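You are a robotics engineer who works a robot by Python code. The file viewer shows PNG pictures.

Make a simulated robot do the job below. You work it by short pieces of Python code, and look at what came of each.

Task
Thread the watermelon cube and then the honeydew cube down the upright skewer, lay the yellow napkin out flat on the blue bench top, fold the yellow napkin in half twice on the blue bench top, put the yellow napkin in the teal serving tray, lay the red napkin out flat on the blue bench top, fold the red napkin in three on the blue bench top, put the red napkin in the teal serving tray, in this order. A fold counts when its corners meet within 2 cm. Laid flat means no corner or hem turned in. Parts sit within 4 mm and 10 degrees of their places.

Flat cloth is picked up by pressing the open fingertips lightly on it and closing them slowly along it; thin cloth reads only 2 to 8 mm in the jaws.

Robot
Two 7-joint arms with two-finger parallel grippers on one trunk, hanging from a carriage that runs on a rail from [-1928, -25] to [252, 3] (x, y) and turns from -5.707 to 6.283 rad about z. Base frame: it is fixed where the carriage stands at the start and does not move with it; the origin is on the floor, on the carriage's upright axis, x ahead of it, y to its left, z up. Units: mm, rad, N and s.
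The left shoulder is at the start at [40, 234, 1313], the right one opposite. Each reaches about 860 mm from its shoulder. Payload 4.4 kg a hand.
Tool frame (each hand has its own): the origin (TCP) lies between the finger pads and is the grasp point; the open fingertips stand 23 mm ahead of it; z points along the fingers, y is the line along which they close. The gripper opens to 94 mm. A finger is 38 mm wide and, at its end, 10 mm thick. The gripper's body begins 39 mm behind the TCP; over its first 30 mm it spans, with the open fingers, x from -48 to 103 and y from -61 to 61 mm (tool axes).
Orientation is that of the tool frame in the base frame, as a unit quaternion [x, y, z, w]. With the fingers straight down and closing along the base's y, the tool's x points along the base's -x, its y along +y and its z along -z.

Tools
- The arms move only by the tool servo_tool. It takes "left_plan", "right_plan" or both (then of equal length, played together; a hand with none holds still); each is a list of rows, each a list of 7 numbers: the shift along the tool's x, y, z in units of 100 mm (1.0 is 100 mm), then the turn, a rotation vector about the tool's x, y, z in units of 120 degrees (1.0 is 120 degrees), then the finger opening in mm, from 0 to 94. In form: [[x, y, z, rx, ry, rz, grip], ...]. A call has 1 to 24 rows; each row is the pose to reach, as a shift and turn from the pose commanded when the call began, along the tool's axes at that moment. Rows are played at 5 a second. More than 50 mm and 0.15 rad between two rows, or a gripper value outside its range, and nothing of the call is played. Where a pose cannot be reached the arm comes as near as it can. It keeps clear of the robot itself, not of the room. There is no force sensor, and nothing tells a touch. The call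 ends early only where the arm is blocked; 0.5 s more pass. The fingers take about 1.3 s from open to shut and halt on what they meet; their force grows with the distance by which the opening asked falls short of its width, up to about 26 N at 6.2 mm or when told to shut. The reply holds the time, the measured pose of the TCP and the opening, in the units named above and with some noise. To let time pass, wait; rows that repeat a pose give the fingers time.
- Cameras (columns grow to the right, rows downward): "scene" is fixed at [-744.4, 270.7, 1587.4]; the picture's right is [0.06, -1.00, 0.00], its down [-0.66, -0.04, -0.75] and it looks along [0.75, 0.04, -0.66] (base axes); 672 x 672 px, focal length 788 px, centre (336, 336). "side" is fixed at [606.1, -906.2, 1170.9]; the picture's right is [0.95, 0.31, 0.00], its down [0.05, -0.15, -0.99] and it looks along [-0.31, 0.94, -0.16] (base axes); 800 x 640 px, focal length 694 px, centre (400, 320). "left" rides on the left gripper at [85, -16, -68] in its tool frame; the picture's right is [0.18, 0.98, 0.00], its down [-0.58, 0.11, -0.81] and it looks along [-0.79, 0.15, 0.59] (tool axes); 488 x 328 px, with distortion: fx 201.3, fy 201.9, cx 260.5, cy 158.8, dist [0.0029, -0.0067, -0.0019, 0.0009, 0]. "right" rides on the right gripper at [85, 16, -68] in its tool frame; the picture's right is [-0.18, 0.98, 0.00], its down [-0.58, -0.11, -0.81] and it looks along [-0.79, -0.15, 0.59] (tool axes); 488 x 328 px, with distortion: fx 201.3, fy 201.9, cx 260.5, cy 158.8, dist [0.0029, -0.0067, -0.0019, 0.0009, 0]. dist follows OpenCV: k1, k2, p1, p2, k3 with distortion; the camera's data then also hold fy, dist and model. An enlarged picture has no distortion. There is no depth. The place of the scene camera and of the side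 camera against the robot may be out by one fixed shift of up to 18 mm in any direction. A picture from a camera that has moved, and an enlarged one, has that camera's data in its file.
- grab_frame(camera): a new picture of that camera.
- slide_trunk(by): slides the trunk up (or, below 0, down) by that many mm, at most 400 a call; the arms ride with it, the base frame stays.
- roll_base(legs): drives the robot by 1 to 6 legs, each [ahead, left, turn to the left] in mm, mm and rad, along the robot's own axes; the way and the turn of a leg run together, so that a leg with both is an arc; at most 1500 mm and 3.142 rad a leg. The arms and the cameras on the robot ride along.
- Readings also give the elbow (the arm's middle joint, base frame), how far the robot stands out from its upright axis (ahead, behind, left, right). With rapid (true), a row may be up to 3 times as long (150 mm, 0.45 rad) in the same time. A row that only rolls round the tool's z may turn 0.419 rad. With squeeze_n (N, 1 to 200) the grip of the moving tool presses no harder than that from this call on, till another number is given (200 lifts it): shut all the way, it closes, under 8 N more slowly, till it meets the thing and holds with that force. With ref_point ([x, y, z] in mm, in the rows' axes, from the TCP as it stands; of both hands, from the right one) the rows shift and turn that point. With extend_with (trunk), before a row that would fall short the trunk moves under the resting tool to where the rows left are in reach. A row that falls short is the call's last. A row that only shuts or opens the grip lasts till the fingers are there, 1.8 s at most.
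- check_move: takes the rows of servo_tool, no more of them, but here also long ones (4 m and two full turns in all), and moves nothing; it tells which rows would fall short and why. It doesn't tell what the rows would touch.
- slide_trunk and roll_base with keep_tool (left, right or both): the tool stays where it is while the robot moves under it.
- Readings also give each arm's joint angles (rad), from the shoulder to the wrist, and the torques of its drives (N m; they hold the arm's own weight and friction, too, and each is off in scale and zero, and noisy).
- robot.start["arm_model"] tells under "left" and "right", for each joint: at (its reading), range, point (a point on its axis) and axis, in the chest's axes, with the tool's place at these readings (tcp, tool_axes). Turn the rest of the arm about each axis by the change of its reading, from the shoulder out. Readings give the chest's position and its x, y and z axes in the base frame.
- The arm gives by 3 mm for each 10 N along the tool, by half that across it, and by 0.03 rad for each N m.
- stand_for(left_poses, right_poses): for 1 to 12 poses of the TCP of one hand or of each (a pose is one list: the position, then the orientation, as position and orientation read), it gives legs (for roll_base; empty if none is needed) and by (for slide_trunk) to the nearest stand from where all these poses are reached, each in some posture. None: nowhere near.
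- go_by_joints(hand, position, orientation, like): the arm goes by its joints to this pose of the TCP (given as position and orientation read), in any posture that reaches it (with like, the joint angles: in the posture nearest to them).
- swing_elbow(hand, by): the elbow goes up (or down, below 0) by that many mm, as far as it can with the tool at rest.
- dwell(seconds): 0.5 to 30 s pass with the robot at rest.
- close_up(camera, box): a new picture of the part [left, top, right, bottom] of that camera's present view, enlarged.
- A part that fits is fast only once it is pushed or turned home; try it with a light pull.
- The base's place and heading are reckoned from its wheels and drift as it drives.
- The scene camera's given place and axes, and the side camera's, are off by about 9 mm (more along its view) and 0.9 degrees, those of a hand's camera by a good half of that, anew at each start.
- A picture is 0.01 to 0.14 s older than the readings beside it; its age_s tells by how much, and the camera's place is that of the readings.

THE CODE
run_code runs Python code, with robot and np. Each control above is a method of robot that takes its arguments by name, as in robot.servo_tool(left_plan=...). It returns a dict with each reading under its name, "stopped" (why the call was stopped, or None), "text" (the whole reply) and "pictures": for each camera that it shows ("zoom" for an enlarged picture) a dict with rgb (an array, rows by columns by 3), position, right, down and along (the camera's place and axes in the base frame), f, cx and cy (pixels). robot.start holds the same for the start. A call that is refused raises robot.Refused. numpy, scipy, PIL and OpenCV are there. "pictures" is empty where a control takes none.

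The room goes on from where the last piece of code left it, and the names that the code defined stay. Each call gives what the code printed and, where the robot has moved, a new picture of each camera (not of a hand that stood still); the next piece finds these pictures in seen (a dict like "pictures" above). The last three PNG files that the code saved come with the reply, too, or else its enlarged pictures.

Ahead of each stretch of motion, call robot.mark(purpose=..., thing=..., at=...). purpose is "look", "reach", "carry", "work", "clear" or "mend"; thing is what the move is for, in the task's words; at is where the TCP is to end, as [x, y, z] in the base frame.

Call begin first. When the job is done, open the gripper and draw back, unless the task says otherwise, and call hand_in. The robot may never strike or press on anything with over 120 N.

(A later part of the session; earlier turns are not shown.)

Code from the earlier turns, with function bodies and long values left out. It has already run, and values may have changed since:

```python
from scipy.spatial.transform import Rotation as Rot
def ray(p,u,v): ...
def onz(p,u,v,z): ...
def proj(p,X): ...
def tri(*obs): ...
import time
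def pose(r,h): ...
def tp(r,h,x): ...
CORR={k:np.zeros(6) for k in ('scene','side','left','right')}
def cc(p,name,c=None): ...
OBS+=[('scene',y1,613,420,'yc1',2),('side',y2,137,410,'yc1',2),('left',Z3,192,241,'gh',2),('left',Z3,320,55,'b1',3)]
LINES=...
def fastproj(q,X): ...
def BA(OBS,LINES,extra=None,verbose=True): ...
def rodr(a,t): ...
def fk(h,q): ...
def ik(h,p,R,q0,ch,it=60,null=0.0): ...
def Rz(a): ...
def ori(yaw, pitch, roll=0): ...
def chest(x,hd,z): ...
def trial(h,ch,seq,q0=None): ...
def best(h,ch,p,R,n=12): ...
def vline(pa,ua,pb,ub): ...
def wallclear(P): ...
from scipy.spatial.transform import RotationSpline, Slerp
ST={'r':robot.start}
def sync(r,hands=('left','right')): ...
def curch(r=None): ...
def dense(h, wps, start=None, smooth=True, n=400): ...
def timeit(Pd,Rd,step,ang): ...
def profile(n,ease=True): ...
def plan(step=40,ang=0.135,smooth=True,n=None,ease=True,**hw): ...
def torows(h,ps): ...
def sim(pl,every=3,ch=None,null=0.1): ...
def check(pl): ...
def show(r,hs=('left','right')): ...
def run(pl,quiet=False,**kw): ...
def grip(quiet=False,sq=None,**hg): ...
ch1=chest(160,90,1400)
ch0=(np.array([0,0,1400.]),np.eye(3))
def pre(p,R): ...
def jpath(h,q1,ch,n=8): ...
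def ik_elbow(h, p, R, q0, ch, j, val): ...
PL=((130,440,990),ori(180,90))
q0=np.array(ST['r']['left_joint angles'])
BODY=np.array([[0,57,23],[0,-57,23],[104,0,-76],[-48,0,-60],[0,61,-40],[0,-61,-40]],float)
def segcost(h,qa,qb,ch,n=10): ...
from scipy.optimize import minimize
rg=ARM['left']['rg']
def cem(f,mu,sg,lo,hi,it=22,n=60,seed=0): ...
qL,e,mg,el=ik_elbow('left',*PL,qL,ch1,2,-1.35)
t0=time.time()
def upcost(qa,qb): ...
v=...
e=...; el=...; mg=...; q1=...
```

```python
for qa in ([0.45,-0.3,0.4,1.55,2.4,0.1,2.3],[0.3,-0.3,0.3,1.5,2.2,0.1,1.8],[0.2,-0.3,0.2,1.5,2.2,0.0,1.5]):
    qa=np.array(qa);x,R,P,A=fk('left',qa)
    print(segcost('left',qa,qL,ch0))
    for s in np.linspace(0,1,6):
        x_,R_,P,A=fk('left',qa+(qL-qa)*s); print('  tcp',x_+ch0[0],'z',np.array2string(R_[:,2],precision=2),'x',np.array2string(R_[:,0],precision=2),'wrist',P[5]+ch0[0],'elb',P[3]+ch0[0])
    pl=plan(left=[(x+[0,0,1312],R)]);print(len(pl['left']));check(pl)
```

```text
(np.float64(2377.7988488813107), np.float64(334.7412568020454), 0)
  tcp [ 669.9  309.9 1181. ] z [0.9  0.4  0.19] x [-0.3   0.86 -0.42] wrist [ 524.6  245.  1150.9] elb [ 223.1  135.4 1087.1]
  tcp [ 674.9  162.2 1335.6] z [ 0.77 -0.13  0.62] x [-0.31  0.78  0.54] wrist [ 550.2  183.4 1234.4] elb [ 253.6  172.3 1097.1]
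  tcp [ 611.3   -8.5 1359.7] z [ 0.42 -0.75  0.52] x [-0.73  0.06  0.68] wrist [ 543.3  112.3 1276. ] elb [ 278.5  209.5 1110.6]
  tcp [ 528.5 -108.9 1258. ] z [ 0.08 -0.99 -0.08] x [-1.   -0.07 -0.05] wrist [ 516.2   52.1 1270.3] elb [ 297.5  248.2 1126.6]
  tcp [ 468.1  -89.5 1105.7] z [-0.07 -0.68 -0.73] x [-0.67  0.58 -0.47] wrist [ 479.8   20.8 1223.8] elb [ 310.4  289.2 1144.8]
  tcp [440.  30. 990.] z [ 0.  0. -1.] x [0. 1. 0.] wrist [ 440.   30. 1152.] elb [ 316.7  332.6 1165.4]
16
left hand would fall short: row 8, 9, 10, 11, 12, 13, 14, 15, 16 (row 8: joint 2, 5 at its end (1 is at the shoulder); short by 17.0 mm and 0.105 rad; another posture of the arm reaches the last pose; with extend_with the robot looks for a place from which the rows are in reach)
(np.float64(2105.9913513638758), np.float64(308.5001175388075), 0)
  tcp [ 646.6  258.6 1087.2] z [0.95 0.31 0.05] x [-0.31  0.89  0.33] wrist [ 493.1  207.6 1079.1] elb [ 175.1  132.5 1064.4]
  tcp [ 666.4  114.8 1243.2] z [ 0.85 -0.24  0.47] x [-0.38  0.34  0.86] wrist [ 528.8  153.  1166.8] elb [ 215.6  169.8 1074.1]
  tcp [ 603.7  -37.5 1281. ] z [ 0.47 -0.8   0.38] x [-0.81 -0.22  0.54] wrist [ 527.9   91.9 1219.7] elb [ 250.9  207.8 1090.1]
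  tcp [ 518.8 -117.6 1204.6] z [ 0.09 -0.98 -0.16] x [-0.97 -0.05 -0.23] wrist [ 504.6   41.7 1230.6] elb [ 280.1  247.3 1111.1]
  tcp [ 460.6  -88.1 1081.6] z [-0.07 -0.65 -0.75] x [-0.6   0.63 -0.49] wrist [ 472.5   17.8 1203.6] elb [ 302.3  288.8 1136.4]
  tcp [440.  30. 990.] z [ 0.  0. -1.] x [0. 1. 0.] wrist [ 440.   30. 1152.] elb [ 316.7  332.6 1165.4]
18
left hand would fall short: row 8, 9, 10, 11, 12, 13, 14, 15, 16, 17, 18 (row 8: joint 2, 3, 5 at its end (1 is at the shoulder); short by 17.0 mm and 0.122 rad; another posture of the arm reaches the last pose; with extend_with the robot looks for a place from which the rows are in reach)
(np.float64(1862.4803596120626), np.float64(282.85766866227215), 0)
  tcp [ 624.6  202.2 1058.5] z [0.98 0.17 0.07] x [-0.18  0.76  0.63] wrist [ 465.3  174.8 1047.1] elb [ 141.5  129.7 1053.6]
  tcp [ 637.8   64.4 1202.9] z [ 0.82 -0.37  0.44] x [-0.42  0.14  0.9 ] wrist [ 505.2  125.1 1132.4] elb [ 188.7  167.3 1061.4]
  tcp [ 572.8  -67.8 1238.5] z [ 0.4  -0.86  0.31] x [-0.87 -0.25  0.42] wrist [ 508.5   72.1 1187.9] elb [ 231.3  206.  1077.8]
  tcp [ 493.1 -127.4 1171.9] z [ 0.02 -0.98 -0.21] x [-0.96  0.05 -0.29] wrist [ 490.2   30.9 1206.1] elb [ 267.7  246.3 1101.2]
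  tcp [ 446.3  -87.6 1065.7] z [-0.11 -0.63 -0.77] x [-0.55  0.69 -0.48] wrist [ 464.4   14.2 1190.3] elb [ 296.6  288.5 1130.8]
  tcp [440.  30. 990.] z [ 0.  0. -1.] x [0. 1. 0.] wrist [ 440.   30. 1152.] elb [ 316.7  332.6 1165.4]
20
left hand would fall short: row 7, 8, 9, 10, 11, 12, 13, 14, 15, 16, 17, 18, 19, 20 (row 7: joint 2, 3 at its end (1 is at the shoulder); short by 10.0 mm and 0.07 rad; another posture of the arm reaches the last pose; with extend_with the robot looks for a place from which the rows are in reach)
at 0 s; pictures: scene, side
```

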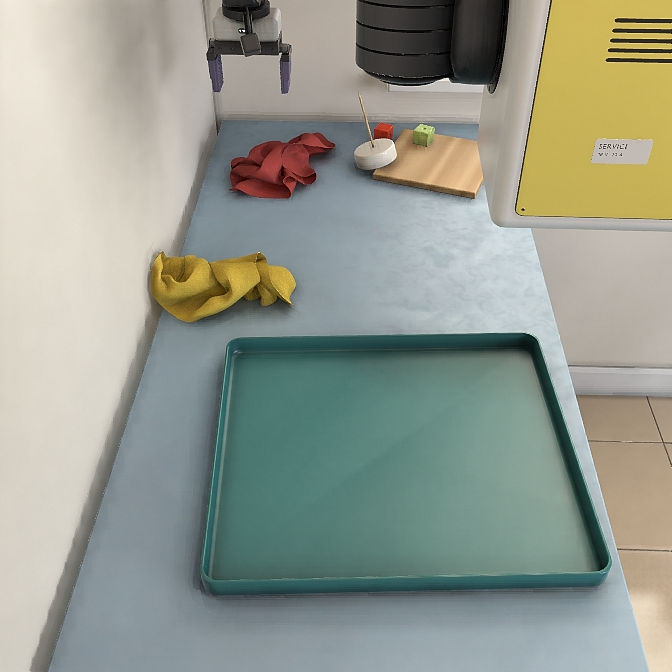

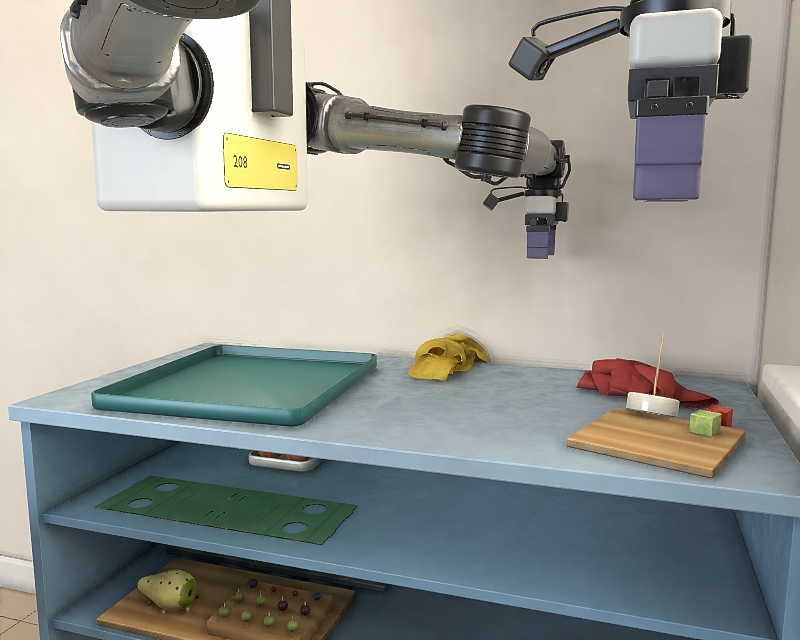

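```python
def bez(c,s):
    c=np.array(c)
    while len(c)>1: c=c[:-1]*(1-s)+c[1:]*s
    return c[0]
def curvecost(c,det=False):
    xs=[];Rs=[];pen=0;qs=[]
    for s in np.linspace(0,1,13):
        q=bez(c,s);x,R,P,A=fk('left',q);X=(x[:,None]+R@BODY.T).T+ch0[0];xs.append(x);Rs.append(R);qs.append(q)
        pen+=max(0,X[:,1].max()-545)+max(0,X[:,0].max()-760)+max(0,960-X[:,2].min())+300*np.maximum(0,np.maximum(rg[:,0]+.03-q,q-rg[:,1]+.03)).sum()+100*max(0,R[2,2]-0.1)
        if det: print(round(s,2),'tcp',x+ch0[0],'z',np.array2string(R[:,2],precision=2),np.array2string(q,precision=2),'elb',P[3]+ch0[0])
    RR=Rot.from_matrix(np.array(Rs))
    return np.linalg.norm(np.diff(xs,axis=0),axis=1).sum()+100*(RR[:-1].inv()*RR[1:]).magnitude().sum()+60*np.linalg.norm(np.diff(qs,axis=0),axis=1).sum()+5*pen
f_=lambda v:curvecost([q0,v[:7],v[7:],qL])
s=minimize(f_,[0.6,-0.35,0.6,1.6,1.9,1.0,1.8, 0.2,-0.2,-0.4,1.6,1.0,-0.2,0.5],method='BFGS',options=dict(maxiter=60))
CV=[q0,s.x[:7],s.x[7:],qL];print(s.fun);curvecost(CV,True)
```

```text
1603.4102155634089
0.0 tcp [ 432.3  456.8 1178. ] z [ 0. -0. -1.] [ 1.42 -0.36  1.57  1.92  1.73  1.57  1.58] elb [ 397.4  131.7 1345.3]
0.08 tcp [ 432.3  456.8 1178. ] z [-0.27  0.5  -0.82] [ 0.85 -0.37  0.88  1.87  1.69  1.66  1.39] elb [ 321.1  121.  1177.8]
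0.17 tcp [ 444.9  395.8 1137.3] z [-0.2   0.84 -0.5 ] [ 0.41 -0.32  0.38  1.85  1.66  1.6   1.2 ] elb [ 210.5  126.3 1083. ]
0.25 tcp [ 446.2  330.3 1088.2] z [ 0.13  0.97 -0.22] [ 0.1  -0.23  0.04  1.83  1.62  1.43  1.02] elb [ 109.3  149.6 1040.5]
0.33 tcp [ 447.1  269.9 1052.1] z [ 0.55  0.83 -0.04] [-0.09 -0.11 -0.19  1.83  1.58  1.16  0.84] elb [  37.2  188.3 1027. ]
0.42 tcp [ 452.1  211.8 1032.5] z [0.87 0.48 0.07] [-0.19  0.03 -0.32  1.84  1.53  0.82  0.66] elb [   0.1  236.9 1026.3]
0.5 tcp [ 456.6  156.9 1025. ] z [ 0.99 -0.    0.1 ] [-0.19  0.18 -0.39  1.85  1.48  0.43  0.49] elb [  -3.2  288.8 1030.7]
0.58 tcp [ 455.8  113.1 1022.2] z [ 0.89 -0.46  0.03] [-0.13  0.31 -0.44  1.85  1.41  0.01  0.33] elb [  21.7  336.7 1038.8]
0.67 tcp [ 451.6   88.4 1018.6] z [ 0.62 -0.77 -0.16] [-0.    0.42 -0.49  1.85  1.34 -0.4   0.18] elb [  66.6  374.4 1052.3]
0.75 tcp [ 449.3   81.3 1014.3] z [ 0.33 -0.84 -0.44] [ 0.17  0.49 -0.57  1.84  1.25 -0.79  0.04] elb [ 123.3  397.2 1071.7]
0.83 tcp [ 450.5   78.3 1011.2] z [ 0.09 -0.7  -0.71] [ 0.38  0.51 -0.72  1.81  1.15 -1.14 -0.09] elb [ 186.2  400.8 1096.4]
0.92 tcp [ 449.8   62.3 1006.4] z [-0.04 -0.4  -0.92] [ 0.61  0.47 -0.97  1.76  1.03 -1.41 -0.21] elb [ 252.3  381.  1126.7]
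1.0 tcp [440.  30. 990.] z [ 0.  0. -1.] [ 0.85  0.35 -1.35  1.69  0.9  -1.59 -0.31] elb [ 316.7  332.6 1165.4]
at 0 s; pictures: none, as the robot has not moved
```

```python
robot.mark(purpose='reach',thing='skewer',at=[650,262,1050])
r=robot.slide_trunk(by=88);sync(r);show(r)
chn=curch()
def curvewps(s0,s1,n=12):
    out=[]
    for s in np.linspace(s0,s1,n+1)[1:]:
        x,R,_,_=fk('left',bez(CV,s));out.append((x+chn[0],R))
    return out
for s1 in (0.42,1.0):
    pl=plan(step=45,ang=0.145,left=curvewps(0,s1));print(len(pl['left']));check(pl)
```

```text
left [ 432.1  456.7 1177.6] dev [0. 0. 0.] 0.0 grip 93.9 q [ 1.42 -0.36  1.57  1.92  1.72  1.57  1.58] elb [399.0, 132.0, 1348.0]
right [ 625.2 -384.  1276.9] dev [0. 0. 0.] 0.0 grip 94.2 q [ 1.73  0.82 -1.72  1.25 -1.46  1.57 -2.72] elb [317.3, -489.0, 1436.5]
t 1.6 chest [-0.7, -0.1, 1399.8] stopped None
25
left hand would fall short: row 12 (row 12: the arm would meet the robot's body; short by 22.0 mm and 4.503 rad; another posture of the arm reaches the last pose; with extend_with the robot looks for a place from which the rows are in reach)
53
left hand would fall short: row 8 (row 8: the arm would meet the robot's body; short by 34.0 mm and 4.52 rad; another posture of the arm reaches the last pose; with extend_with the robot looks for a place from which the rows are in reach)
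at 2 s; pictures: scene, right, left, side
```

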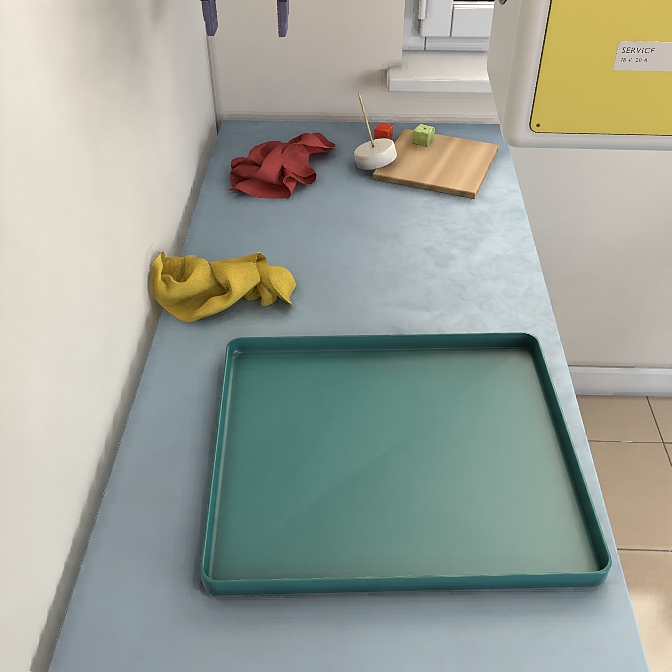

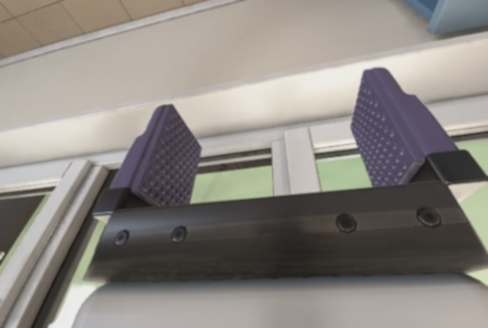

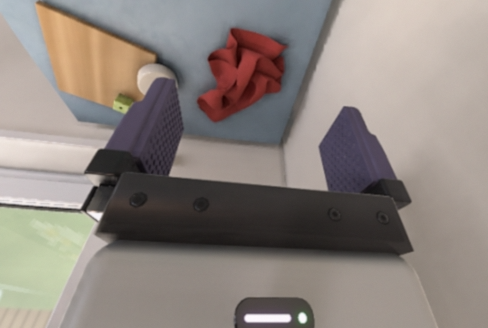

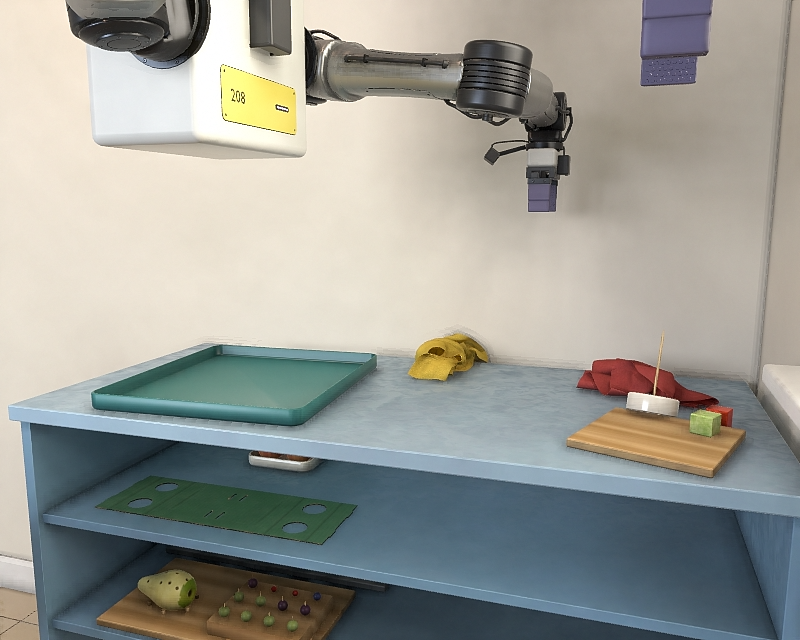

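```python
S1=seen; R1r=ST['r']
l1=robot.close_up(camera='left',box=[90,40,210,120])['pictures']['zoom']
s1=robot.close_up(camera='scene',box=[370,40,482,152])['pictures']['zoom']
def ymax(qa,qb): return max(((x[:,None]+R@BODY.T).T+ch0[0])[:,1].max() for x,R,_,_ in (fk('left',qa+(qb-qa)*s) for s in np.linspace(0,1,21)))
for s in (0.25,0.33,0.42,0.5):
    qm=bez(CV,s);print(s,segcost('left',q0,qm,ch0),ymax(q0,qm),segcost('left',qm,qL,ch0))
```

```text
0.25 (np.float64(1236.8631832157553), np.float64(58.74541248631119), np.float64(144.9865794880459)) 569.8954080100535 (np.float64(2426.7458588027584), np.float64(335.41009752294036), 0)
0.33 (np.float64(1851.6536314751272), np.float64(87.09838879407964), np.float64(228.84885636157298)) 591.8164188784979 (np.float64(1771.8359804637025), np.float64(248.90865184088094), 0)
0.42 (np.float64(2594.2219844921356), np.float64(129.55927048137522), np.float64(330.75933496962955)) 618.4304107144633 (np.float64(1210.1332818847368), np.float64(184.7151860168589), 0)
0.5 (np.float64(3467.161605043313), np.float64(174.83052364674916), np.float64(427.30164082536726)) 641.0331063534688 (np.float64(789.5402457315628), np.float64(141.93700913459415), 0)
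at 2 s; pictures: 030_zoom.png, 031_zoom.png
```

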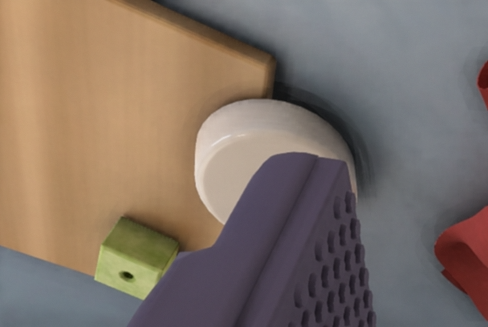

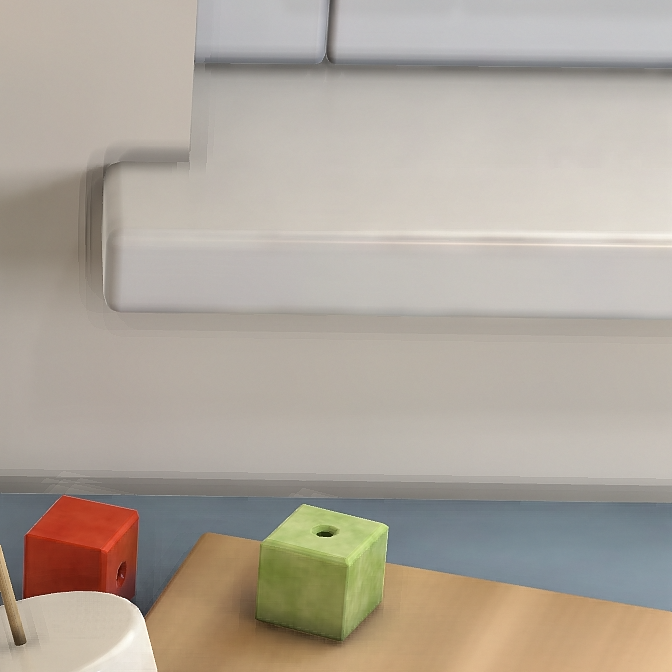

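```python
robot.mark(purpose='reach',thing='yellow napkin',at=[500,290,1070])
for tgt in [(480,300,1070),(500,290,1070),(530,270,1075)]:
    pl=plan(step=45,left=[(tgt,ori(180,90))]);print(tgt);check(pl)
    q1,e,mg,el=ik('left',tgt,ori(180,90),[0.75,-0.3,0.45,1.7,2.5,1.7,2.2],ch0,it=60,null=0.2);print(e,np.array2string(q1,precision=2))
    for s in (0.42,0.5,0.58):
        qm=bez(CV,s);print('  ',s,np.round(segcost('left',q1,qm,ch0)),round(ymax(q1,qm)),np.round(segcost('left',qm,qL,ch0)))
```

```text
(480, 300, 1070)
every row is in reach
6.902781520704565 [ 0.56 -0.4   0.63  1.84  2.44  2.01  2.37]
   0.42 [560.  69.   0.] 415 [1210.  185.    0.]
   0.5 [731.  93.   0.] 432 [790. 142.   0.]
   0.58 [917. 132.   0.] 446 [587. 103.   0.]
(500, 290, 1070)
every row is in reach
5.881601981215618 [ 0.59 -0.4   0.62  1.77  2.44  1.99  2.42]
   0.42 [563.  76.   0.] 409 [1210.  185.    0.]
   0.5 [730.  97.   0.] 425 [790. 142.   0.]
   0.58 [914. 131.   0.] 439 [587. 103.   0.]
(530, 270, 1075)
every row is in reach
6.21516897950467 [ 0.64 -0.4   0.59  1.67  2.44  1.97  2.5 ]
   0.42 [574.  89.   0.] 396 [1210.  185.    0.]
   0.5 [731. 105.   0.] 413 [790. 142.   0.]
   0.58 [909. 133.   0.] 427 [587. 103.   0.]
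at 2 s; pictures: scene, side
```

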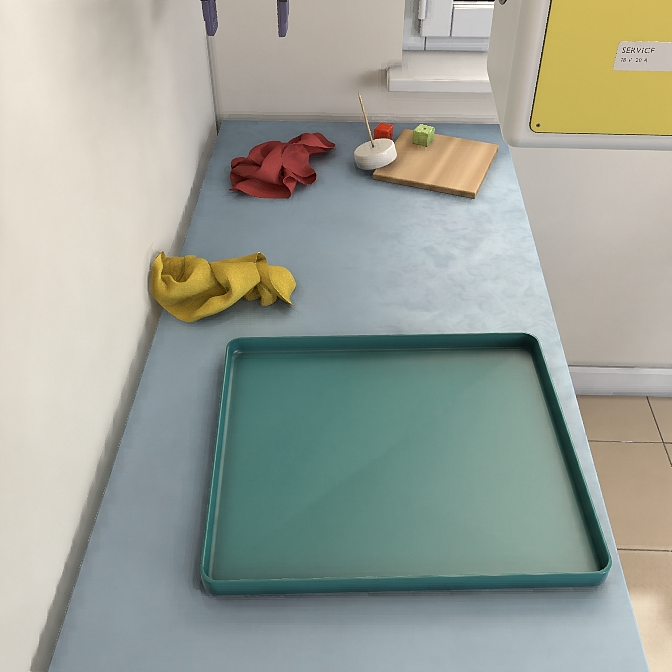

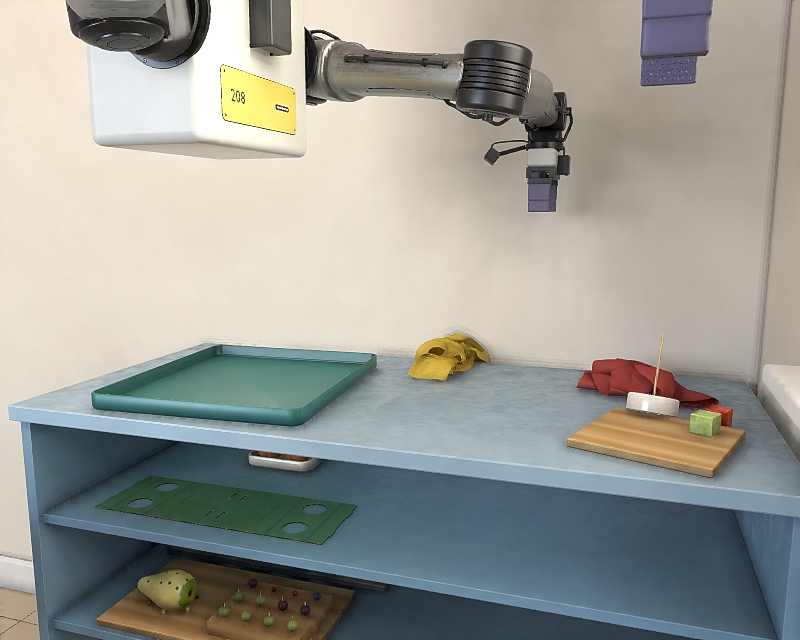

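```python
robot.mark(purpose='reach',thing='yellow napkin',at=[490,295,1070])
r=run(plan(step=45,left=[((490,295,1070),ori(180,90))]))
R2r=r
l2=robot.close_up(camera='left',box=[150,60,330,180])['pictures']['zoom']
c4=robot.close_up(camera='scene',box=[290,0,402,112])['pictures']['zoom']
c5=robot.close_up(camera='side',box=[530,200,664,307])['pictures']['zoom']
```

```text
left [ 489.3  294.7 1070.8] dev [-0.7 -0.3  0.8] 0.007 grip 93.9 q [ 1.85 -0.42  2.5   1.81  1.45  0.73  1.93] elb [384.9, 100.2, 1475.3]
t 4.3 chest [0.7, 1.0, 1401.9] stopped None
at 4 s; pictures: scene, left, side, 037_zoom.png, 038_zoom.png, 039_zoom.png
```

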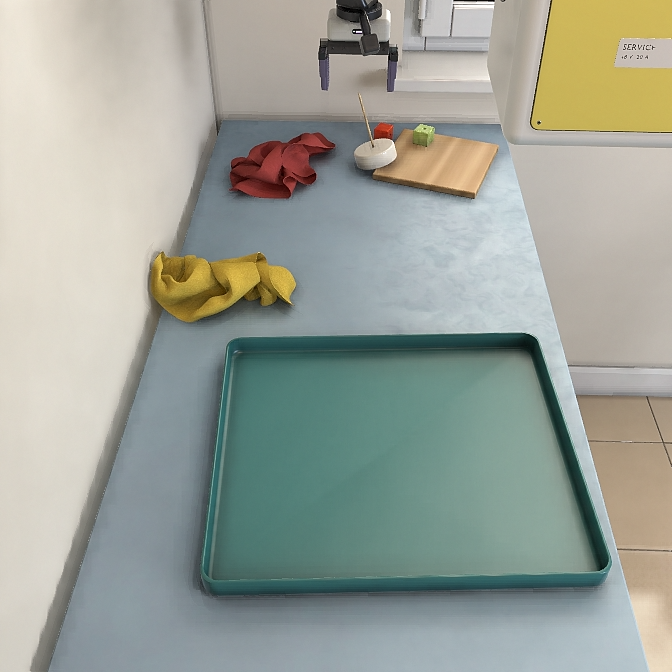

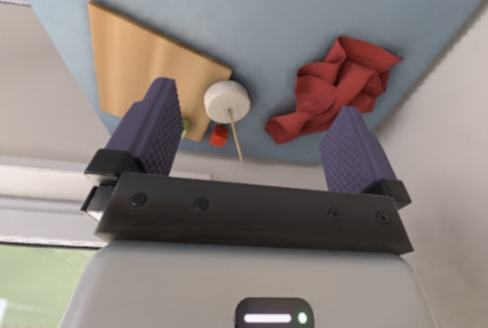

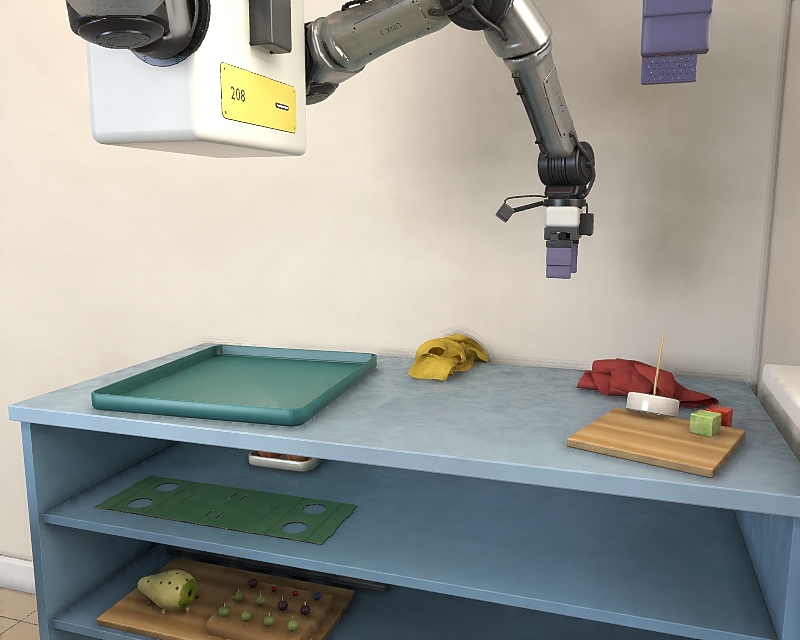

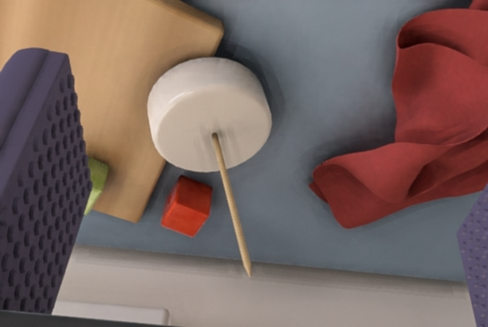

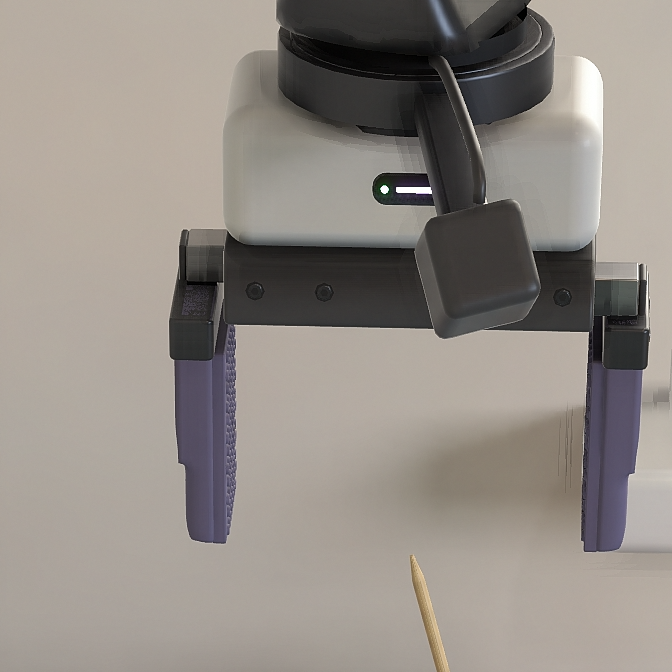

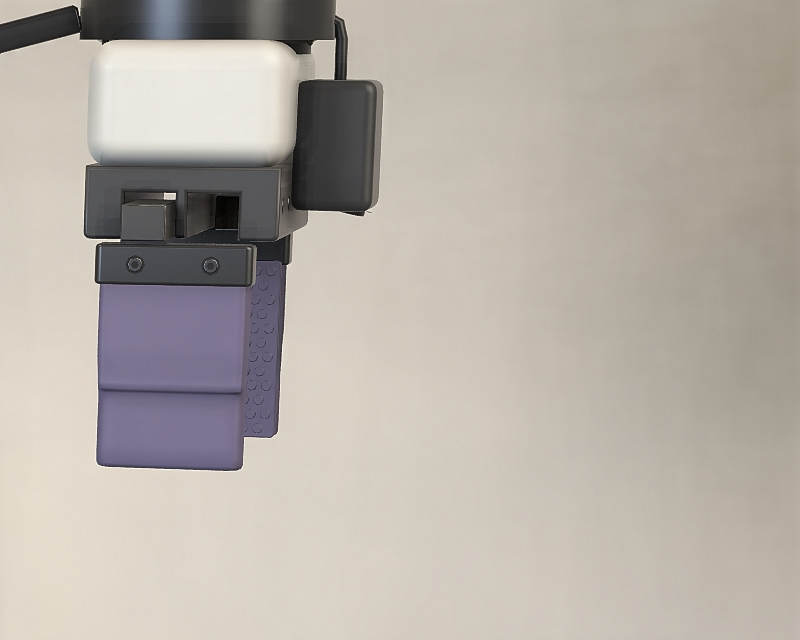

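```python
OBS+=[('scene',c4,207,543,tp(R2r,'left',(18.5,52,22.5)),4),('scene',c4,603,551,tp(R2r,'left',(18.5,-52,22.5)),4),
 ('side',c5,96,466,tp(R2r,'left',(19,-57,23)),3),('side',c5,243,470,tp(R2r,'left',(-19,-57,23)),3),('side',c5,278,437,tp(R2r,'left',(-19,47,23)),3),
 ('left',l2,249,277,'tip',1.5),('left',l2,215,134,'foot',1.5),('left',l2,222,25,'b1',2.5),('left',l2,136,222,'b2',2),
 ('left',l2,160,223,'r2',2),('left',l2,192,237,'r3',2),('left',l2,210,215,'r4',2),
 ('left',l1,126,275,'gh',2),('left',l1,275,58,'b1',3),('left',l1,94,279,'g2',2)]
C,L,B=BA(OBS,LINES);CORR.update(C)
q0=np.array(ST['r']['left_joint angles']);q0[1]=max(q0[1],-0.40)
def polycost(qs,det=False):
    tot=0
    for qa,qb in zip(qs[:-1],qs[1:]):
        c,dev,pen=segcost('left',qa,qb,ch0,8); tot+=c+upcost(qa,qb)*0.3+300*np.maximum(0,np.maximum(rg[:,0]+.06-qb,qb-rg[:,1]+.06)).sum()*5
        if det:
            print(np.array2string(qb,precision=2),round(dev),round(pen),round(ymax(qa,qb)))
            for s in np.linspace(0,1,6):
                x,R,P,A=fk('left',qa+(qb-qa)*s); print('  tcp',x+ch0[0],'z',np.array2string(R[:,2],precision=2),'wrist',P[5]+ch0[0],'elb',P[3]+ch0[0])
    return tot
s2=minimize(lambda v:polycost([q0,v,qL]),bez(CV,0.35),method='BFGS',options=dict(maxiter=50));print(s2.fun);polycost([q0,s2.x,qL],True)
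s3=minimize(lambda v:polycost([q0,v[:7],v[7:],qL]),np.r_[bez(CV,0.12),bez(CV,0.5)],method='BFGS',options=dict(maxiter=50));print(s3.fun);polycost([q0,s3.x[:7],s3.x[7:],qL],True)
```

```text
cost 25.742583695447287 bench [ 819.3   13.5 -416.1  833.5  -16.4  578.4]
scene [ 1.4 -4.7  8.1  5.6  6.1  7.9]
side [  4.5   9.2  -2.2  -0.8 -11.4  -2.5]
left [  0.2   3.2  -0.6   5.  -10.1   3.7]
right [ 0.  0. -0. -0.  0.  0.]
b1 [587.7 265.5 832.3]
b2 [775.4 202.7 833.1]
foot [645.9 265.6 858.7]
g1 [694.7 159.3 862.6]
g2 [723.4 144.4 862.6]
g3 [737.3 172.8 863.1]
g4 [709.1 187.5 863.2]
gh [716.1 165.4 864. ]
r1 [723.1 237.7 852.3]
r2 [752.8 226.4 852. ]
r3 [762.6 251.6 852. ]
r4 [733.6 264.8 851.9]
tip [656.2 295.5 963. ]
yc1 [186.1 377.4 833. ]
3010.574272428533
[-0.15 -0.71 -0.65  0.75  0.8   1.46  1.99] 154 0 503
  tcp [ 488.7  300.1 1069.6] z [ 0. -0. -1.] wrist [ 488.5  300.9 1231.6] elb [ 385.5  105.7 1472.9]
  tcp [ 511.4  433.8 1088.4] z [-0.12  0.44 -0.89] wrist [ 530.9  363.3 1232.9] elb [ 385.    94.5 1348.6]
  tcp [ 570.5  414.8 1118. ] z [-0.1  0.8 -0.6] wrist [ 586.4  285.9 1214.8] elb [ 339.3   73.2 1239.7]
  tcp [ 603.8  249.9 1083.5] z [ 0.17  0.95 -0.26] wrist [ 576.4   96.1 1126.4] elb [ 255.3   43.  1158.6]
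  tcp [ 521.1    9.2 1009.8] z [ 0.58  0.81 -0.06] wrist [ 426.7 -122.2 1018.9] elb [ 143.9    8.9 1117.9]
  tcp [ 309.5 -214.8  989.2] z [0.91 0.42 0.02] wrist [ 162.7 -283.2  985.9] elb [  23.4  -23.  1126.6]
[ 0.85  0.35 -1.35  1.69  0.9  -1.59 -0.31] 150 0 134
  tcp [ 309.5 -214.8  989.2] z [0.91 0.42 0.02] wrist [ 162.7 -283.2  985.9] elb [  23.4  -23.  1126.6]
  tcp [ 411.6 -246.8 1010. ] z [ 0.97 -0.17  0.17] wrist [ 254.3 -219.6  982.9] elb [  77.4   36.8 1082.5]
  tcp [ 445.3 -272.2 1025.7] z [ 0.7 -0.7  0.1] wrist [ 331.1 -158.4 1009.6] elb [ 144.7  105.  1063.1]
  tcp [ 439.  -244.4 1006. ] z [ 0.32 -0.9  -0.29] wrist [ 387.1  -98.1 1052.5] elb [ 214.5  179.  1071.8]
  tcp [ 433.5 -137.7  976. ] z [ 0.07 -0.63 -0.78] wrist [ 422.7  -35.9 1101.5] elb [ 275.3  256.  1107.8]
  tcp [440.  30. 990.] z [ 0.  0. -1.] wrist [ 440.   30. 1152.] elb [ 316.7  332.6 1165.4]
2140.584111551061
[ 0.72 -0.44  0.65  1.43  1.66  1.95  1.29] 132 0 495
  tcp [ 488.7  300.1 1069.6] z [ 0. -0. -1.] wrist [ 488.5  300.9 1231.6] elb [ 385.5  105.7 1472.9]
  tcp [ 480.7  385.2 1071.8] z [-0.08  0.08 -0.99] wrist [ 493.4  372.1 1232.7] elb [ 394.7  110.2 1401.9]
  tcp [ 482.   431.4 1090.8] z [-0.16  0.17 -0.97] wrist [ 508.3  403.8 1248.3] elb [ 388.6  111.3 1332.5]
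  tcp [ 493.6  431.5 1108.5] z [-0.26  0.26 -0.93] wrist [ 535.5  389.5 1259.2] elb [ 368.2  108.7 1266.8]
  tcp [ 504.8  386.8 1108.8] z [-0.37  0.35 -0.86] wrist [ 564.8  330.1 1248.2] elb [ 333.9  102.2 1206.7]
  tcp [ 498.3  306.5 1085.5] z [-0.48  0.45 -0.75] wrist [ 576.9  233.6 1207. ] elb [ 286.6   92.5 1154.4]
[-0.1   0.49 -0.51  1.86  1.96  0.3   0.58] 138 0 464
  tcp [ 498.3  306.5 1085.5] z [-0.48  0.45 -0.75] wrist [ 576.9  233.6 1207. ] elb [ 286.6   92.5 1154.4]
  tcp [ 519.3  399.1 1102.5] z [-0.19  0.82 -0.55] wrist [ 550.4  266.9 1190.8] elb [ 256.5  152.7 1103.8]
  tcp [ 549.1  428.4 1132.5] z [ 0.2   0.96 -0.2 ] wrist [ 517.2  272.8 1164.3] elb [ 210.8  214.6 1065.8]
  tcp [ 573.5  385.7 1136.6] z [0.63 0.77 0.09] wrist [ 471.7  260.5 1122.8] elb [ 154.5  276.6 1044.6]
  tcp [ 558.1  290.8 1090.3] z [0.94 0.3  0.13] wrist [ 405.2  241.9 1069.1] elb [  93.6  337.6 1042.6]
  tcp [ 467.   184.4 1006.2] z [ 0.96 -0.27 -0.05] wrist [ 311.4  228.6 1014.9] elb [  34.4  396.2 1060.8]
[ 0.85  0.35 -1.35  1.69  0.9  -1.59 -0.31] 92 0 240
  tcp [ 467.   184.4 1006.2] z [ 0.96 -0.27 -0.05] wrist [ 311.4  228.6 1014.9] elb [  34.4  396.2 1060.8]
  tcp [ 464.5   63.3 1039.4] z [ 0.7  -0.71  0.01] wrist [ 350.4  178.3 1038.4] elb [  95.9  382.7 1059.2]
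  tcp [ 431.9  -20.2 1041.5] z [ 0.31 -0.94 -0.16] wrist [ 381.7  131.8 1066.5] elb [ 157.   369.4 1069.4]
  tcp [ 402.6  -50.1 1016.3] z [-0.02 -0.87 -0.49] wrist [ 405.9   90.7 1096.3] elb [ 215.6  356.6 1091. ]
  tcp [403.6 -27.5 988.2] z [-0.13 -0.52 -0.85] wrist [ 424.5   56.3 1125.2] elb [ 269.4  344.3 1123.4]
  tcp [440.  30. 990.] z [ 0.  0. -1.] wrist [ 440.   30. 1152.] elb [ 316.7  332.6 1165.4]
at 4 s; pictures: none, as the robot has not moved
```

```python
def goj(h,q,ch=None):
    ch=ch or curch(); x,R,_,_=fk(h,q)
    r=robot.go_by_joints(hand=h,position=list(map(float,ch[1]@x+ch[0])),orientation=list(map(float,Rot.from_matrix(ch[1]@R).as_quat())),like=list(map(float,q)))
    sync(r,[h]);show(r,[h]);return r
qa=np.array([0.70,-0.36,0.58,1.5,1.75,1.85,1.35]);qb=np.array([-0.08,0.42,-0.5,1.83,1.9,0.28,0.58])
print(polycost([q0,qa,qb,qL]),ymax(q0,qa),ymax(qa,qb),segcost('left',q0,qa,ch0),segcost('left',qa,qb,ch0))
robot.mark(purpose='reach',thing='yellow napkin',at=[440,30,990])
r=goj('left',qa)
if np.abs(np.array(r['left_joint angles'])-qa).max()<0.35:
    r=goj('left',qb)
    if np.abs(np.array(r['left_joint angles'])-qb).max()<0.5: r=goj('left',qL)
```

```text
2042.5032300534267 532.2758183792713 460.2517731246188 (np.float64(533.1137205711232), np.float64(124.66238890040563), np.float64(1.755433437248712)) (np.float64(716.0141624360483), np.float64(95.82359352277287), 0)
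Traceback (most recent call last):
  File "code24", line 9, in <module>
    r=goj('left',qa)
  File "code24", line 4, in goj
    r=robot.go_by_joints(hand=h,position=list(map(float,ch[1]@x+ch[0])),orientation=list(map(float,Rot.from_matrix(ch[1]@R).as_quat())),like=list(map(float,q)))
Refused: it found no way there; nothing moved
at 4 s; pictures: scene, side
```

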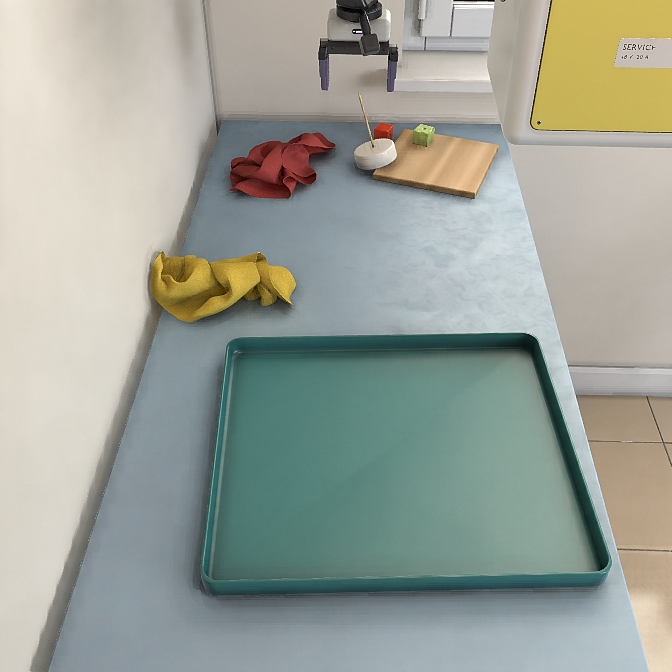

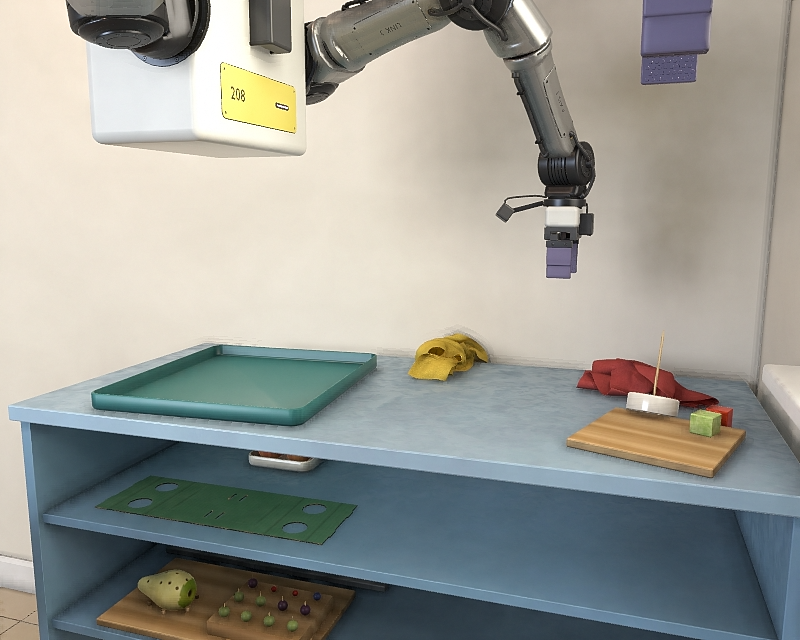

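```python
qa=np.array([0.62,-0.22,0.35,1.5,1.9,1.85,1.35])
print(ymax(q0,qa),ymax(qa,qb),segcost('left',q0,qa,ch0),segcost('left',qa,qb,ch0))
if ymax(q0,qa)<565:
    try: r=goj('left',qa)
    except robot.Refused as e: print(e)
```

```text
578.3111311286073 444.85649278401297 (np.float64(1510.4409448335055), np.float64(160.39188797483598), np.float64(150.79309040199826)) (np.float64(631.6325156658424), np.float64(58.10952334903775), 0)
at 4 s; pictures: none, as the robot has not moved
```

```python
print(ST['r']['left_joint angles'])
PR=((650,255,1050),ori(71,55))
qR,e,mg,el=ik_elbow('right',*PR,[-0.6,1.2,-0.2,2.3,0.2,-0.9,-1.8],ch1,2,-0.55);print(np.array2string(qR,precision=2),e,mg,el);jpath('right',qR,ch0)
```

```text
[1.85, -0.417, 2.505, 1.808, 1.454, 0.728, 1.925]
[-1.14  0.99  0.53  2.33  0.39 -0.87 -2.15] 4.069071305774948e-06 0.007969306349744354 [ 715.6 -124.4 1295.5]
  tcp [ 625.  -384.2 1275.9] cam [ 524.9 -384.  1355.8] wrist [ 624.7 -383.8 1437.9] elb [ 314.8 -488.1 1435.7]
  tcp [ 603.1 -273.3 1187.2] cam [ 502.7 -309.8 1257.8] wrist [ 602.  -354.9 1327.2] elb [ 306.6 -493.7 1346.9]
  tcp [ 571.5 -208.3 1155.2] cam [ 467.6 -254.8 1213.9] wrist [ 556.  -345.4 1240.1] elb [ 269.7 -500.8 1267.9]
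  tcp [ 549.3 -203.6 1147.3] cam [ 441.8 -240.  1206.6] wrist [ 495.4 -353.6 1176.3] elb [ 209.4 -509.1 1207.6]
  tcp [ 528.8 -250.2 1133.3] cam [ 427.  -269.  1208.8] wrist [ 425.5 -375.  1134.9] elb [ 133.9 -518.3 1172.5]
  tcp [ 492.3 -324.2 1105. ] cam [ 411.  -329.2 1203.9] wrist [ 351.2 -403.1 1116.3] elb [  53.1 -527.9 1165.8]
  tcp [ 430.5 -399.7 1072.7] cam [ 382.3 -399.8 1191.3] wrist [ 278.8 -430.7 1120.4] elb [ -22.9 -537.7 1187.3]
  tcp [ 347.6 -457.8 1051.1] cam [ 339.7 -461.4 1178.9] wrist [ 215.4 -451.2 1144.6] elb [ -84.5 -547.  1232.9]
  tcp [ 255. -490. 1050.] cam [ 289.1 -501.7 1172.9] wrist [ 167.2 -459.8 1182.7] elb [-124.4 -555.6 1295.5]
at 4 s; pictures: none, as the robot has not moved
```

```python
def family(h,p,R,q,ch,n=14,d=0.12):
    out=[]
    for sgn in (-1,1):
        qq=np.array(q,float);prev=None;lst=[]
        for k in range(n):
            x,Rx,P,A=fk(h,qq);J=np.vstack([np.cross(A,x-P).T/300,A.T]);v=np.linalg.svd(J)[2][-1]
            if prev is None: v=v*np.sign(v[0]+1e-9)*sgn
            elif v@prev<0: v=-v
            prev=v; qq,e,mg,el=ik(h,p,R,qq+d*3*v,ch,it=15)
            if e>0.5 or mg<0.01: break
            lst.append((qq,mg,el))
        out+=lst[::-1] if sgn<0 else lst
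    for qq,mg,el in out: print(f'  m{mg:.2f}',np.array2string(qq,precision=2),el)
PR=((655,270,1035),ori(71,52))
q,e,mg,el=ik('right',*PR,[-0.2,1.4,-0.9,2.2,-0.3,-0.8,-1.2],ch1);family('right',*PR,q,ch1,n=8)
```

```text
m0.06 [-1.09  2.21 -0.44  2.27 -0.5  -1.04 -0.26] [ 702.7  242.1 1472.7]
  m0.22 [-0.94  2.03 -0.45  2.27 -0.44 -0.94 -0.49] [ 735.3  181.7 1469.5]
  m0.25 [-0.74  1.89 -0.53  2.27 -0.37 -0.87 -0.7 ] [ 754.5  130.  1458.4]
  m0.25 [-0.51  1.8  -0.68  2.27 -0.3  -0.82 -0.86] [ 763.5   93.1 1445.9]
  m0.25 [ 0.02  1.72 -1.12  2.27 -0.22 -0.79 -1.05] [ 768.8   53.3 1428.3]
  m0.25 [ 0.28  1.71 -1.35  2.27 -0.19 -0.78 -1.11] [ 769.5   40.8 1421.8]
  m0.25 [ 0.54  1.7  -1.59  2.27 -0.16 -0.77 -1.17] [ 769.6   29.9 1415.7]
  m0.25 [ 0.8   1.71 -1.83  2.27 -0.13 -0.77 -1.23] [ 769.4   19.  1409.2]
  m0.25 [ 1.07  1.72 -2.06  2.27 -0.1  -0.76 -1.29] [ 768.6    6.8 1401.5]
  m0.25 [ 1.33  1.75 -2.29  2.27 -0.06 -0.76 -1.38] [ 766.8   -8.6 1391. ]
  m0.08 [ 1.58  1.81 -2.48  2.27  0.01 -0.75 -1.5 ] [ 762.6  -30.  1374.7]
at 4 s; pictures: none, as the robot has not moved
```

```python
ch1=chest(140,90,1400)
PR=((650,262,1012),ori(71,44))
q,e,mg,el=ik('right',*PR,[-0.2,1.2,-0.9,2.2,-0.3,-0.8,-1.2],ch1);print(e);family('right',*PR,q,ch1,n=7)
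for nm,p,R,qq in [('grasp',(640,250,865),ori(71,52),q),('wg',(748,260,851),ori(70,115),[0.43,1.18,-1.3,1.41,1.52,-1.09,-2.66]),('wtop',(648,275,1000),ori(70,25),q)]:
    print(nm);qq,e,mg,el=ik('right',p,R,qq,ch1);family('right',p,R,qq,ch1,n=5)
```

```text
5.8521799865528406e-08
  m0.03 [-1.12  1.96 -0.35  2.18 -0.6  -1.09 -0.43] [ 724.9  171.6 1430.8]
  m0.22 [-0.93  1.81 -0.42  2.18 -0.58 -0.99 -0.61] [ 741.1  118.4 1423.1]
  m0.33 [-0.68  1.72 -0.6   2.18 -0.56 -0.93 -0.72] [ 747.1   85.  1414.8]
  m0.33 [-0.15  1.66 -1.07  2.18 -0.53 -0.88 -0.83] [ 749.7   56.  1405.3]
  m0.33 [ 0.11  1.65 -1.31  2.18 -0.52 -0.87 -0.86] [ 750.    47.8 1402.2]
  m0.33 [ 0.37  1.65 -1.56  2.18 -0.51 -0.86 -0.89] [ 750.1   40.7 1399.4]
  m0.33 [ 0.63  1.65 -1.8   2.18 -0.5  -0.84 -0.91] [ 750.    33.7 1396.5]
  m0.33 [ 0.89  1.66 -2.05  2.18 -0.49 -0.83 -0.95] [ 749.8   25.8 1393. ]
  m0.28 [ 1.16  1.68 -2.29  2.18 -0.48 -0.81 -0.99] [ 749.1   15.6 1388.3]
  m0.05 [ 1.42  1.72 -2.51  2.18 -0.45 -0.79 -1.06] [ 747.4   -0.  1380.6]
grasp
  m0.44 [-0.71  0.7   0.08  1.81  0.12 -0.54 -2.33] [ 617.1 -122.7 1163.8]
  m0.44 [-0.72  0.82 -0.03  1.81 -0.02 -0.53 -2.05] [ 648.6 -103.9 1187.2]
  m0.45 [-0.7   0.95 -0.16  1.81 -0.16 -0.55 -1.77] [ 675.6  -79.2 1209.7]
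  m0.51 [-0.64  1.07 -0.32  1.81 -0.29 -0.58 -1.52] [ 697.6  -49.5 1230.7]
  m0.62 [-0.53  1.17 -0.53  1.81 -0.38 -0.62 -1.3 ] [ 713.3  -18.1 1248.6]
  m0.70 [-0.17  1.3  -1.03  1.81 -0.48 -0.7  -1.02] [ 727.4   34.2 1271.6]
  m0.70 [ 0.05  1.32 -1.29  1.81 -0.5  -0.73 -0.92] [ 729.6   54.1 1278.5]
  m0.70 [ 0.27  1.33 -1.56  1.81 -0.52 -0.77 -0.84] [ 730.3   72.3 1284. ]
  m0.70 [ 0.49  1.32 -1.83  1.81 -0.53 -0.8  -0.77] [ 729.7   90.6 1288.9]
  m0.47 [ 0.71  1.3  -2.1   1.81 -0.54 -0.83 -0.68] [ 727.6  111.2 1293.6]
wg
wtop
  m0.19 [-0.96  0.92  0.15  2.08 -0.8  -0.63 -1.3 ] [ 674.9 -125.8 1247.1]
  m0.16 [-1.    1.11  0.04  2.08 -0.87 -0.79 -1.08] [ 709.4  -83.3 1282.8]
  m0.18 [-0.98  1.29 -0.12  2.08 -0.89 -0.95 -0.91] [ 732.7  -32.6 1313.4]
  m0.30 [-0.85  1.41 -0.33  2.08 -0.88 -1.06 -0.81] [ 742.1    6.  1331. ]
  m0.44 [-0.64  1.47 -0.59  2.08 -0.87 -1.11 -0.75] [ 744.9   27.2 1339.1]
  m0.44 [-0.15  1.5  -1.11  2.08 -0.86 -1.16 -0.71] [ 746.    45.6 1345.2]
  m0.44 [ 0.1   1.51 -1.37  2.08 -0.86 -1.17 -0.69] [ 746.2   51.2 1347. ]
  m0.44 [ 0.35  1.51 -1.63  2.08 -0.85 -1.19 -0.68] [ 746.2   56.4 1348.5]
  m0.44 [ 0.59  1.51 -1.89  2.08 -0.85 -1.2  -0.67] [ 746.1   61.8 1350. ]
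  m0.41 [ 0.84  1.5  -2.15  2.08 -0.85 -1.22 -0.65] [ 745.9   68.1 1351.7]
at 4 s; pictures: none, as the robot has not moved
```

```python
best('right',ch1,(748,260,851),ori(70,115),n=25)
def simpath(h,q,wps,ch,null=0.05,n=6):
    q=np.array(q,float);x,R,_,_=fk(h,q);p0=ch[1]@x+ch[0];R0_=ch[1]@R
    for p1,R1_ in wps:
        sl=Slerp([0,1],Rot.from_matrix([R0_,R1_]))
        for i,s in enumerate(np.linspace(0,1,3*n+1)[1:]):
            q,e,mg,el=ik(h,p0*(1-s)+s*np.array(p1),sl(s).as_matrix(),q,ch,it=11,null=null)
            if i%3==2: print(f'  e{e:.1f} m{mg:.2f}',np.array2string(q,precision=2),el)
        p0=np.array(p1,float);R0_=R1_;print('  -')
    return q
qR=ik('right',*PR,[0.1,1.65,-1.3,2.18,-0.52,-0.87,-0.86],ch1)[0]
simpath('right',qR,[((650,280,855),ori(71,35)),((690,230,930),ori(70,60)),((748,260,851),ori(70,115)),((650,275,1010),ori(70,25))],ch1,n=4)
```

```text
m 0.88 [ 0.44  1.17 -1.28  1.08 -1.47  1.13  0.14] [ 707.3  121.8 1246.3]
   m 0.76 [ 0.22  1.12 -0.91  1.08 -1.65  1.24  0.14] [ 701.4   99.8 1224.9]
   m 0.61 [ 0.82  0.21  1.91  1.08  1.78  1.34 -1.08] [ 481.9  296.3 1147.1]
   m 0.59 [ 0.75  0.19  1.79  1.08 -1.24 -1.41  2.09] [ 475.8  281.7 1130.8]
   m 0.00 [ 0.34  1.15 -1.11  1.08  1.59 -1.18 -3.  ] [ 705.3  111.8 1237.3]
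  e0.0 m0.44 [ 0.09  1.54 -1.31  2.07 -0.6  -0.89 -0.82] [ 747.8   51.4 1359.9]
  e0.0 m0.57 [ 0.07  1.43 -1.32  1.95 -0.68 -0.91 -0.78] [ 741.    53.7 1319. ]
  e0.0 m0.70 [ 0.06  1.32 -1.32  1.81 -0.77 -0.92 -0.73] [ 729.9   55.2 1279.4]
  e0.0 m0.86 [ 0.05  1.21 -1.32  1.65 -0.86 -0.91 -0.67] [ 714.3   56.5 1240.8]
  -
  e0.0 m0.77 [ 0.06  1.31 -1.32  1.75 -0.74 -0.84 -0.72] [ 727.8   55.2 1273.5]
  e0.0 m0.69 [ 0.07  1.4  -1.33  1.82 -0.62 -0.75 -0.78] [ 737.9   54.2 1306.1]
  e0.0 m0.63 [ 0.09  1.48 -1.34  1.88 -0.48 -0.66 -0.86] [ 744.7   52.7 1337.9]
  e0.0 m0.59 [ 0.1   1.56 -1.34  1.93 -0.31 -0.56 -0.98] [ 748.6   50.5 1368.3]
  -
  e0.0 m0.71 [ 0.18  1.53 -1.31  1.8   0.45 -0.41 -1.68] [ 747.2   56.3 1356.2]
  e0.0 m0.58 [ 0.31  1.45 -1.33  1.63  1.21 -0.54 -2.42] [ 742.5   69.5 1331.1]
  e0.0 m0.22 [ 0.38  1.33 -1.31  1.4   1.55 -0.82 -2.78] [ 731.3   90.6 1294.3]
  e1.5 m0.00 [ 0.45  1.17 -1.3   1.08  1.68 -1.13 -3.  ] [ 707.5  123.  1247.3]
  -
  e0.0 m0.41 [ 0.36  1.41 -1.31  1.55  1.38 -0.68 -2.59] [ 738.9   79.7 1317.9]
  e0.0 m0.67 [ 0.24  1.54 -1.3   1.84  0.42 -0.46 -1.65] [ 747.7   58.1 1361.3]
  e0.0 m0.49 [ 0.16  1.58 -1.34  2.02 -0.47 -0.75 -0.88] [ 749.    51.5 1373.8]
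  e0.0 m0.41 [ 0.11  1.54 -1.38  2.1  -0.85 -1.17 -0.69] [ 747.5   50.6 1357.1]
  -
at 4 s; pictures: none, as the robot has not moved
```

```python
for x in (160,190,215):
  for hd in (80,90,100):
    ch=chest(x,hd,1400);out=[]
    for nm,p,R,qq in [('pre',*PR,qR),('wg',(748,260,851),ori(70,115),[0.43,1.18,-1.3,1.41,1.52,-1.09,-2.66]),('wtop',(650,275,1005),ori(70,25),qR)]:
        q,e,mg,el=ik('right',p,R,qq,ch);out.append(f'{nm} e{e:.0f} m{mg:.2f} {el}')
    print(x,hd,out)
```

```text
160 80 ['pre e0 m0.33 [ 766.5  -40.4 1339.3]', 'wg e0 m0.04 [ 712.3   86.4 1214. ]', 'wtop e0 m0.43 [ 758.5  -36.1 1301. ]']
160 90 ['pre e0 m0.29 [ 769.9   49.3 1392. ]', 'wg e0 m0.07 [ 729.1  119.  1248.7]', 'wtop e0 m0.39 [ 765.4   51.6 1342.2]']
160 100 ['pre e0 m0.28 [ 752.8  148.6 1419.7]', 'wg e0 m0.02 [ 729.1  173.3 1284.7]', 'wtop e0 m0.38 [ 751.8  146.7 1362.9]']
190 80 ['pre e0 m0.28 [ 793.5  -36.2 1321.2]', 'wg e0 m0.14 [ 744.    81.3 1214.7]', 'wtop e0 m0.38 [ 783.7  -32.7 1283.9]']
190 90 ['pre e0 m0.23 [ 799.    51.5 1373.4]', 'wg e0 m0.18 [ 760.3  117.3 1250.6]', 'wtop e0 m0.34 [ 792.1   53.2 1324.3]']
190 100 ['pre e0 m0.22 [ 783.2  149.1 1403.2]', 'wg e0 m0.14 [ 760.   173.8 1287.8]', 'wtop e0 m0.33 [ 779.7  146.7 1346.4]']
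215 80 ['pre e0 m0.24 [ 814.6  -32.1 1303.7]', 'wg e0 m0.23 [ 769.2   79.1 1214. ]', 'wtop e0 m0.34 [ 803.4  -29.3 1267.9]']
215 90 ['pre e0 m0.19 [ 822.2   53.6 1355.1]', 'wg e0 m0.26 [ 785.3  117.1 1250.3]', 'wtop e0 m0.30 [ 813.2   54.6 1307.2]']
215 100 ['pre e0 m0.17 [ 807.9  149.5 1386.4]', 'wg e0 m0.24 [ 784.9  174.8 1288.3]', 'wtop e0 m0.29 [ 802.   146.5 1330.3]']
at 4 s; pictures: none, as the robot has not moved
```

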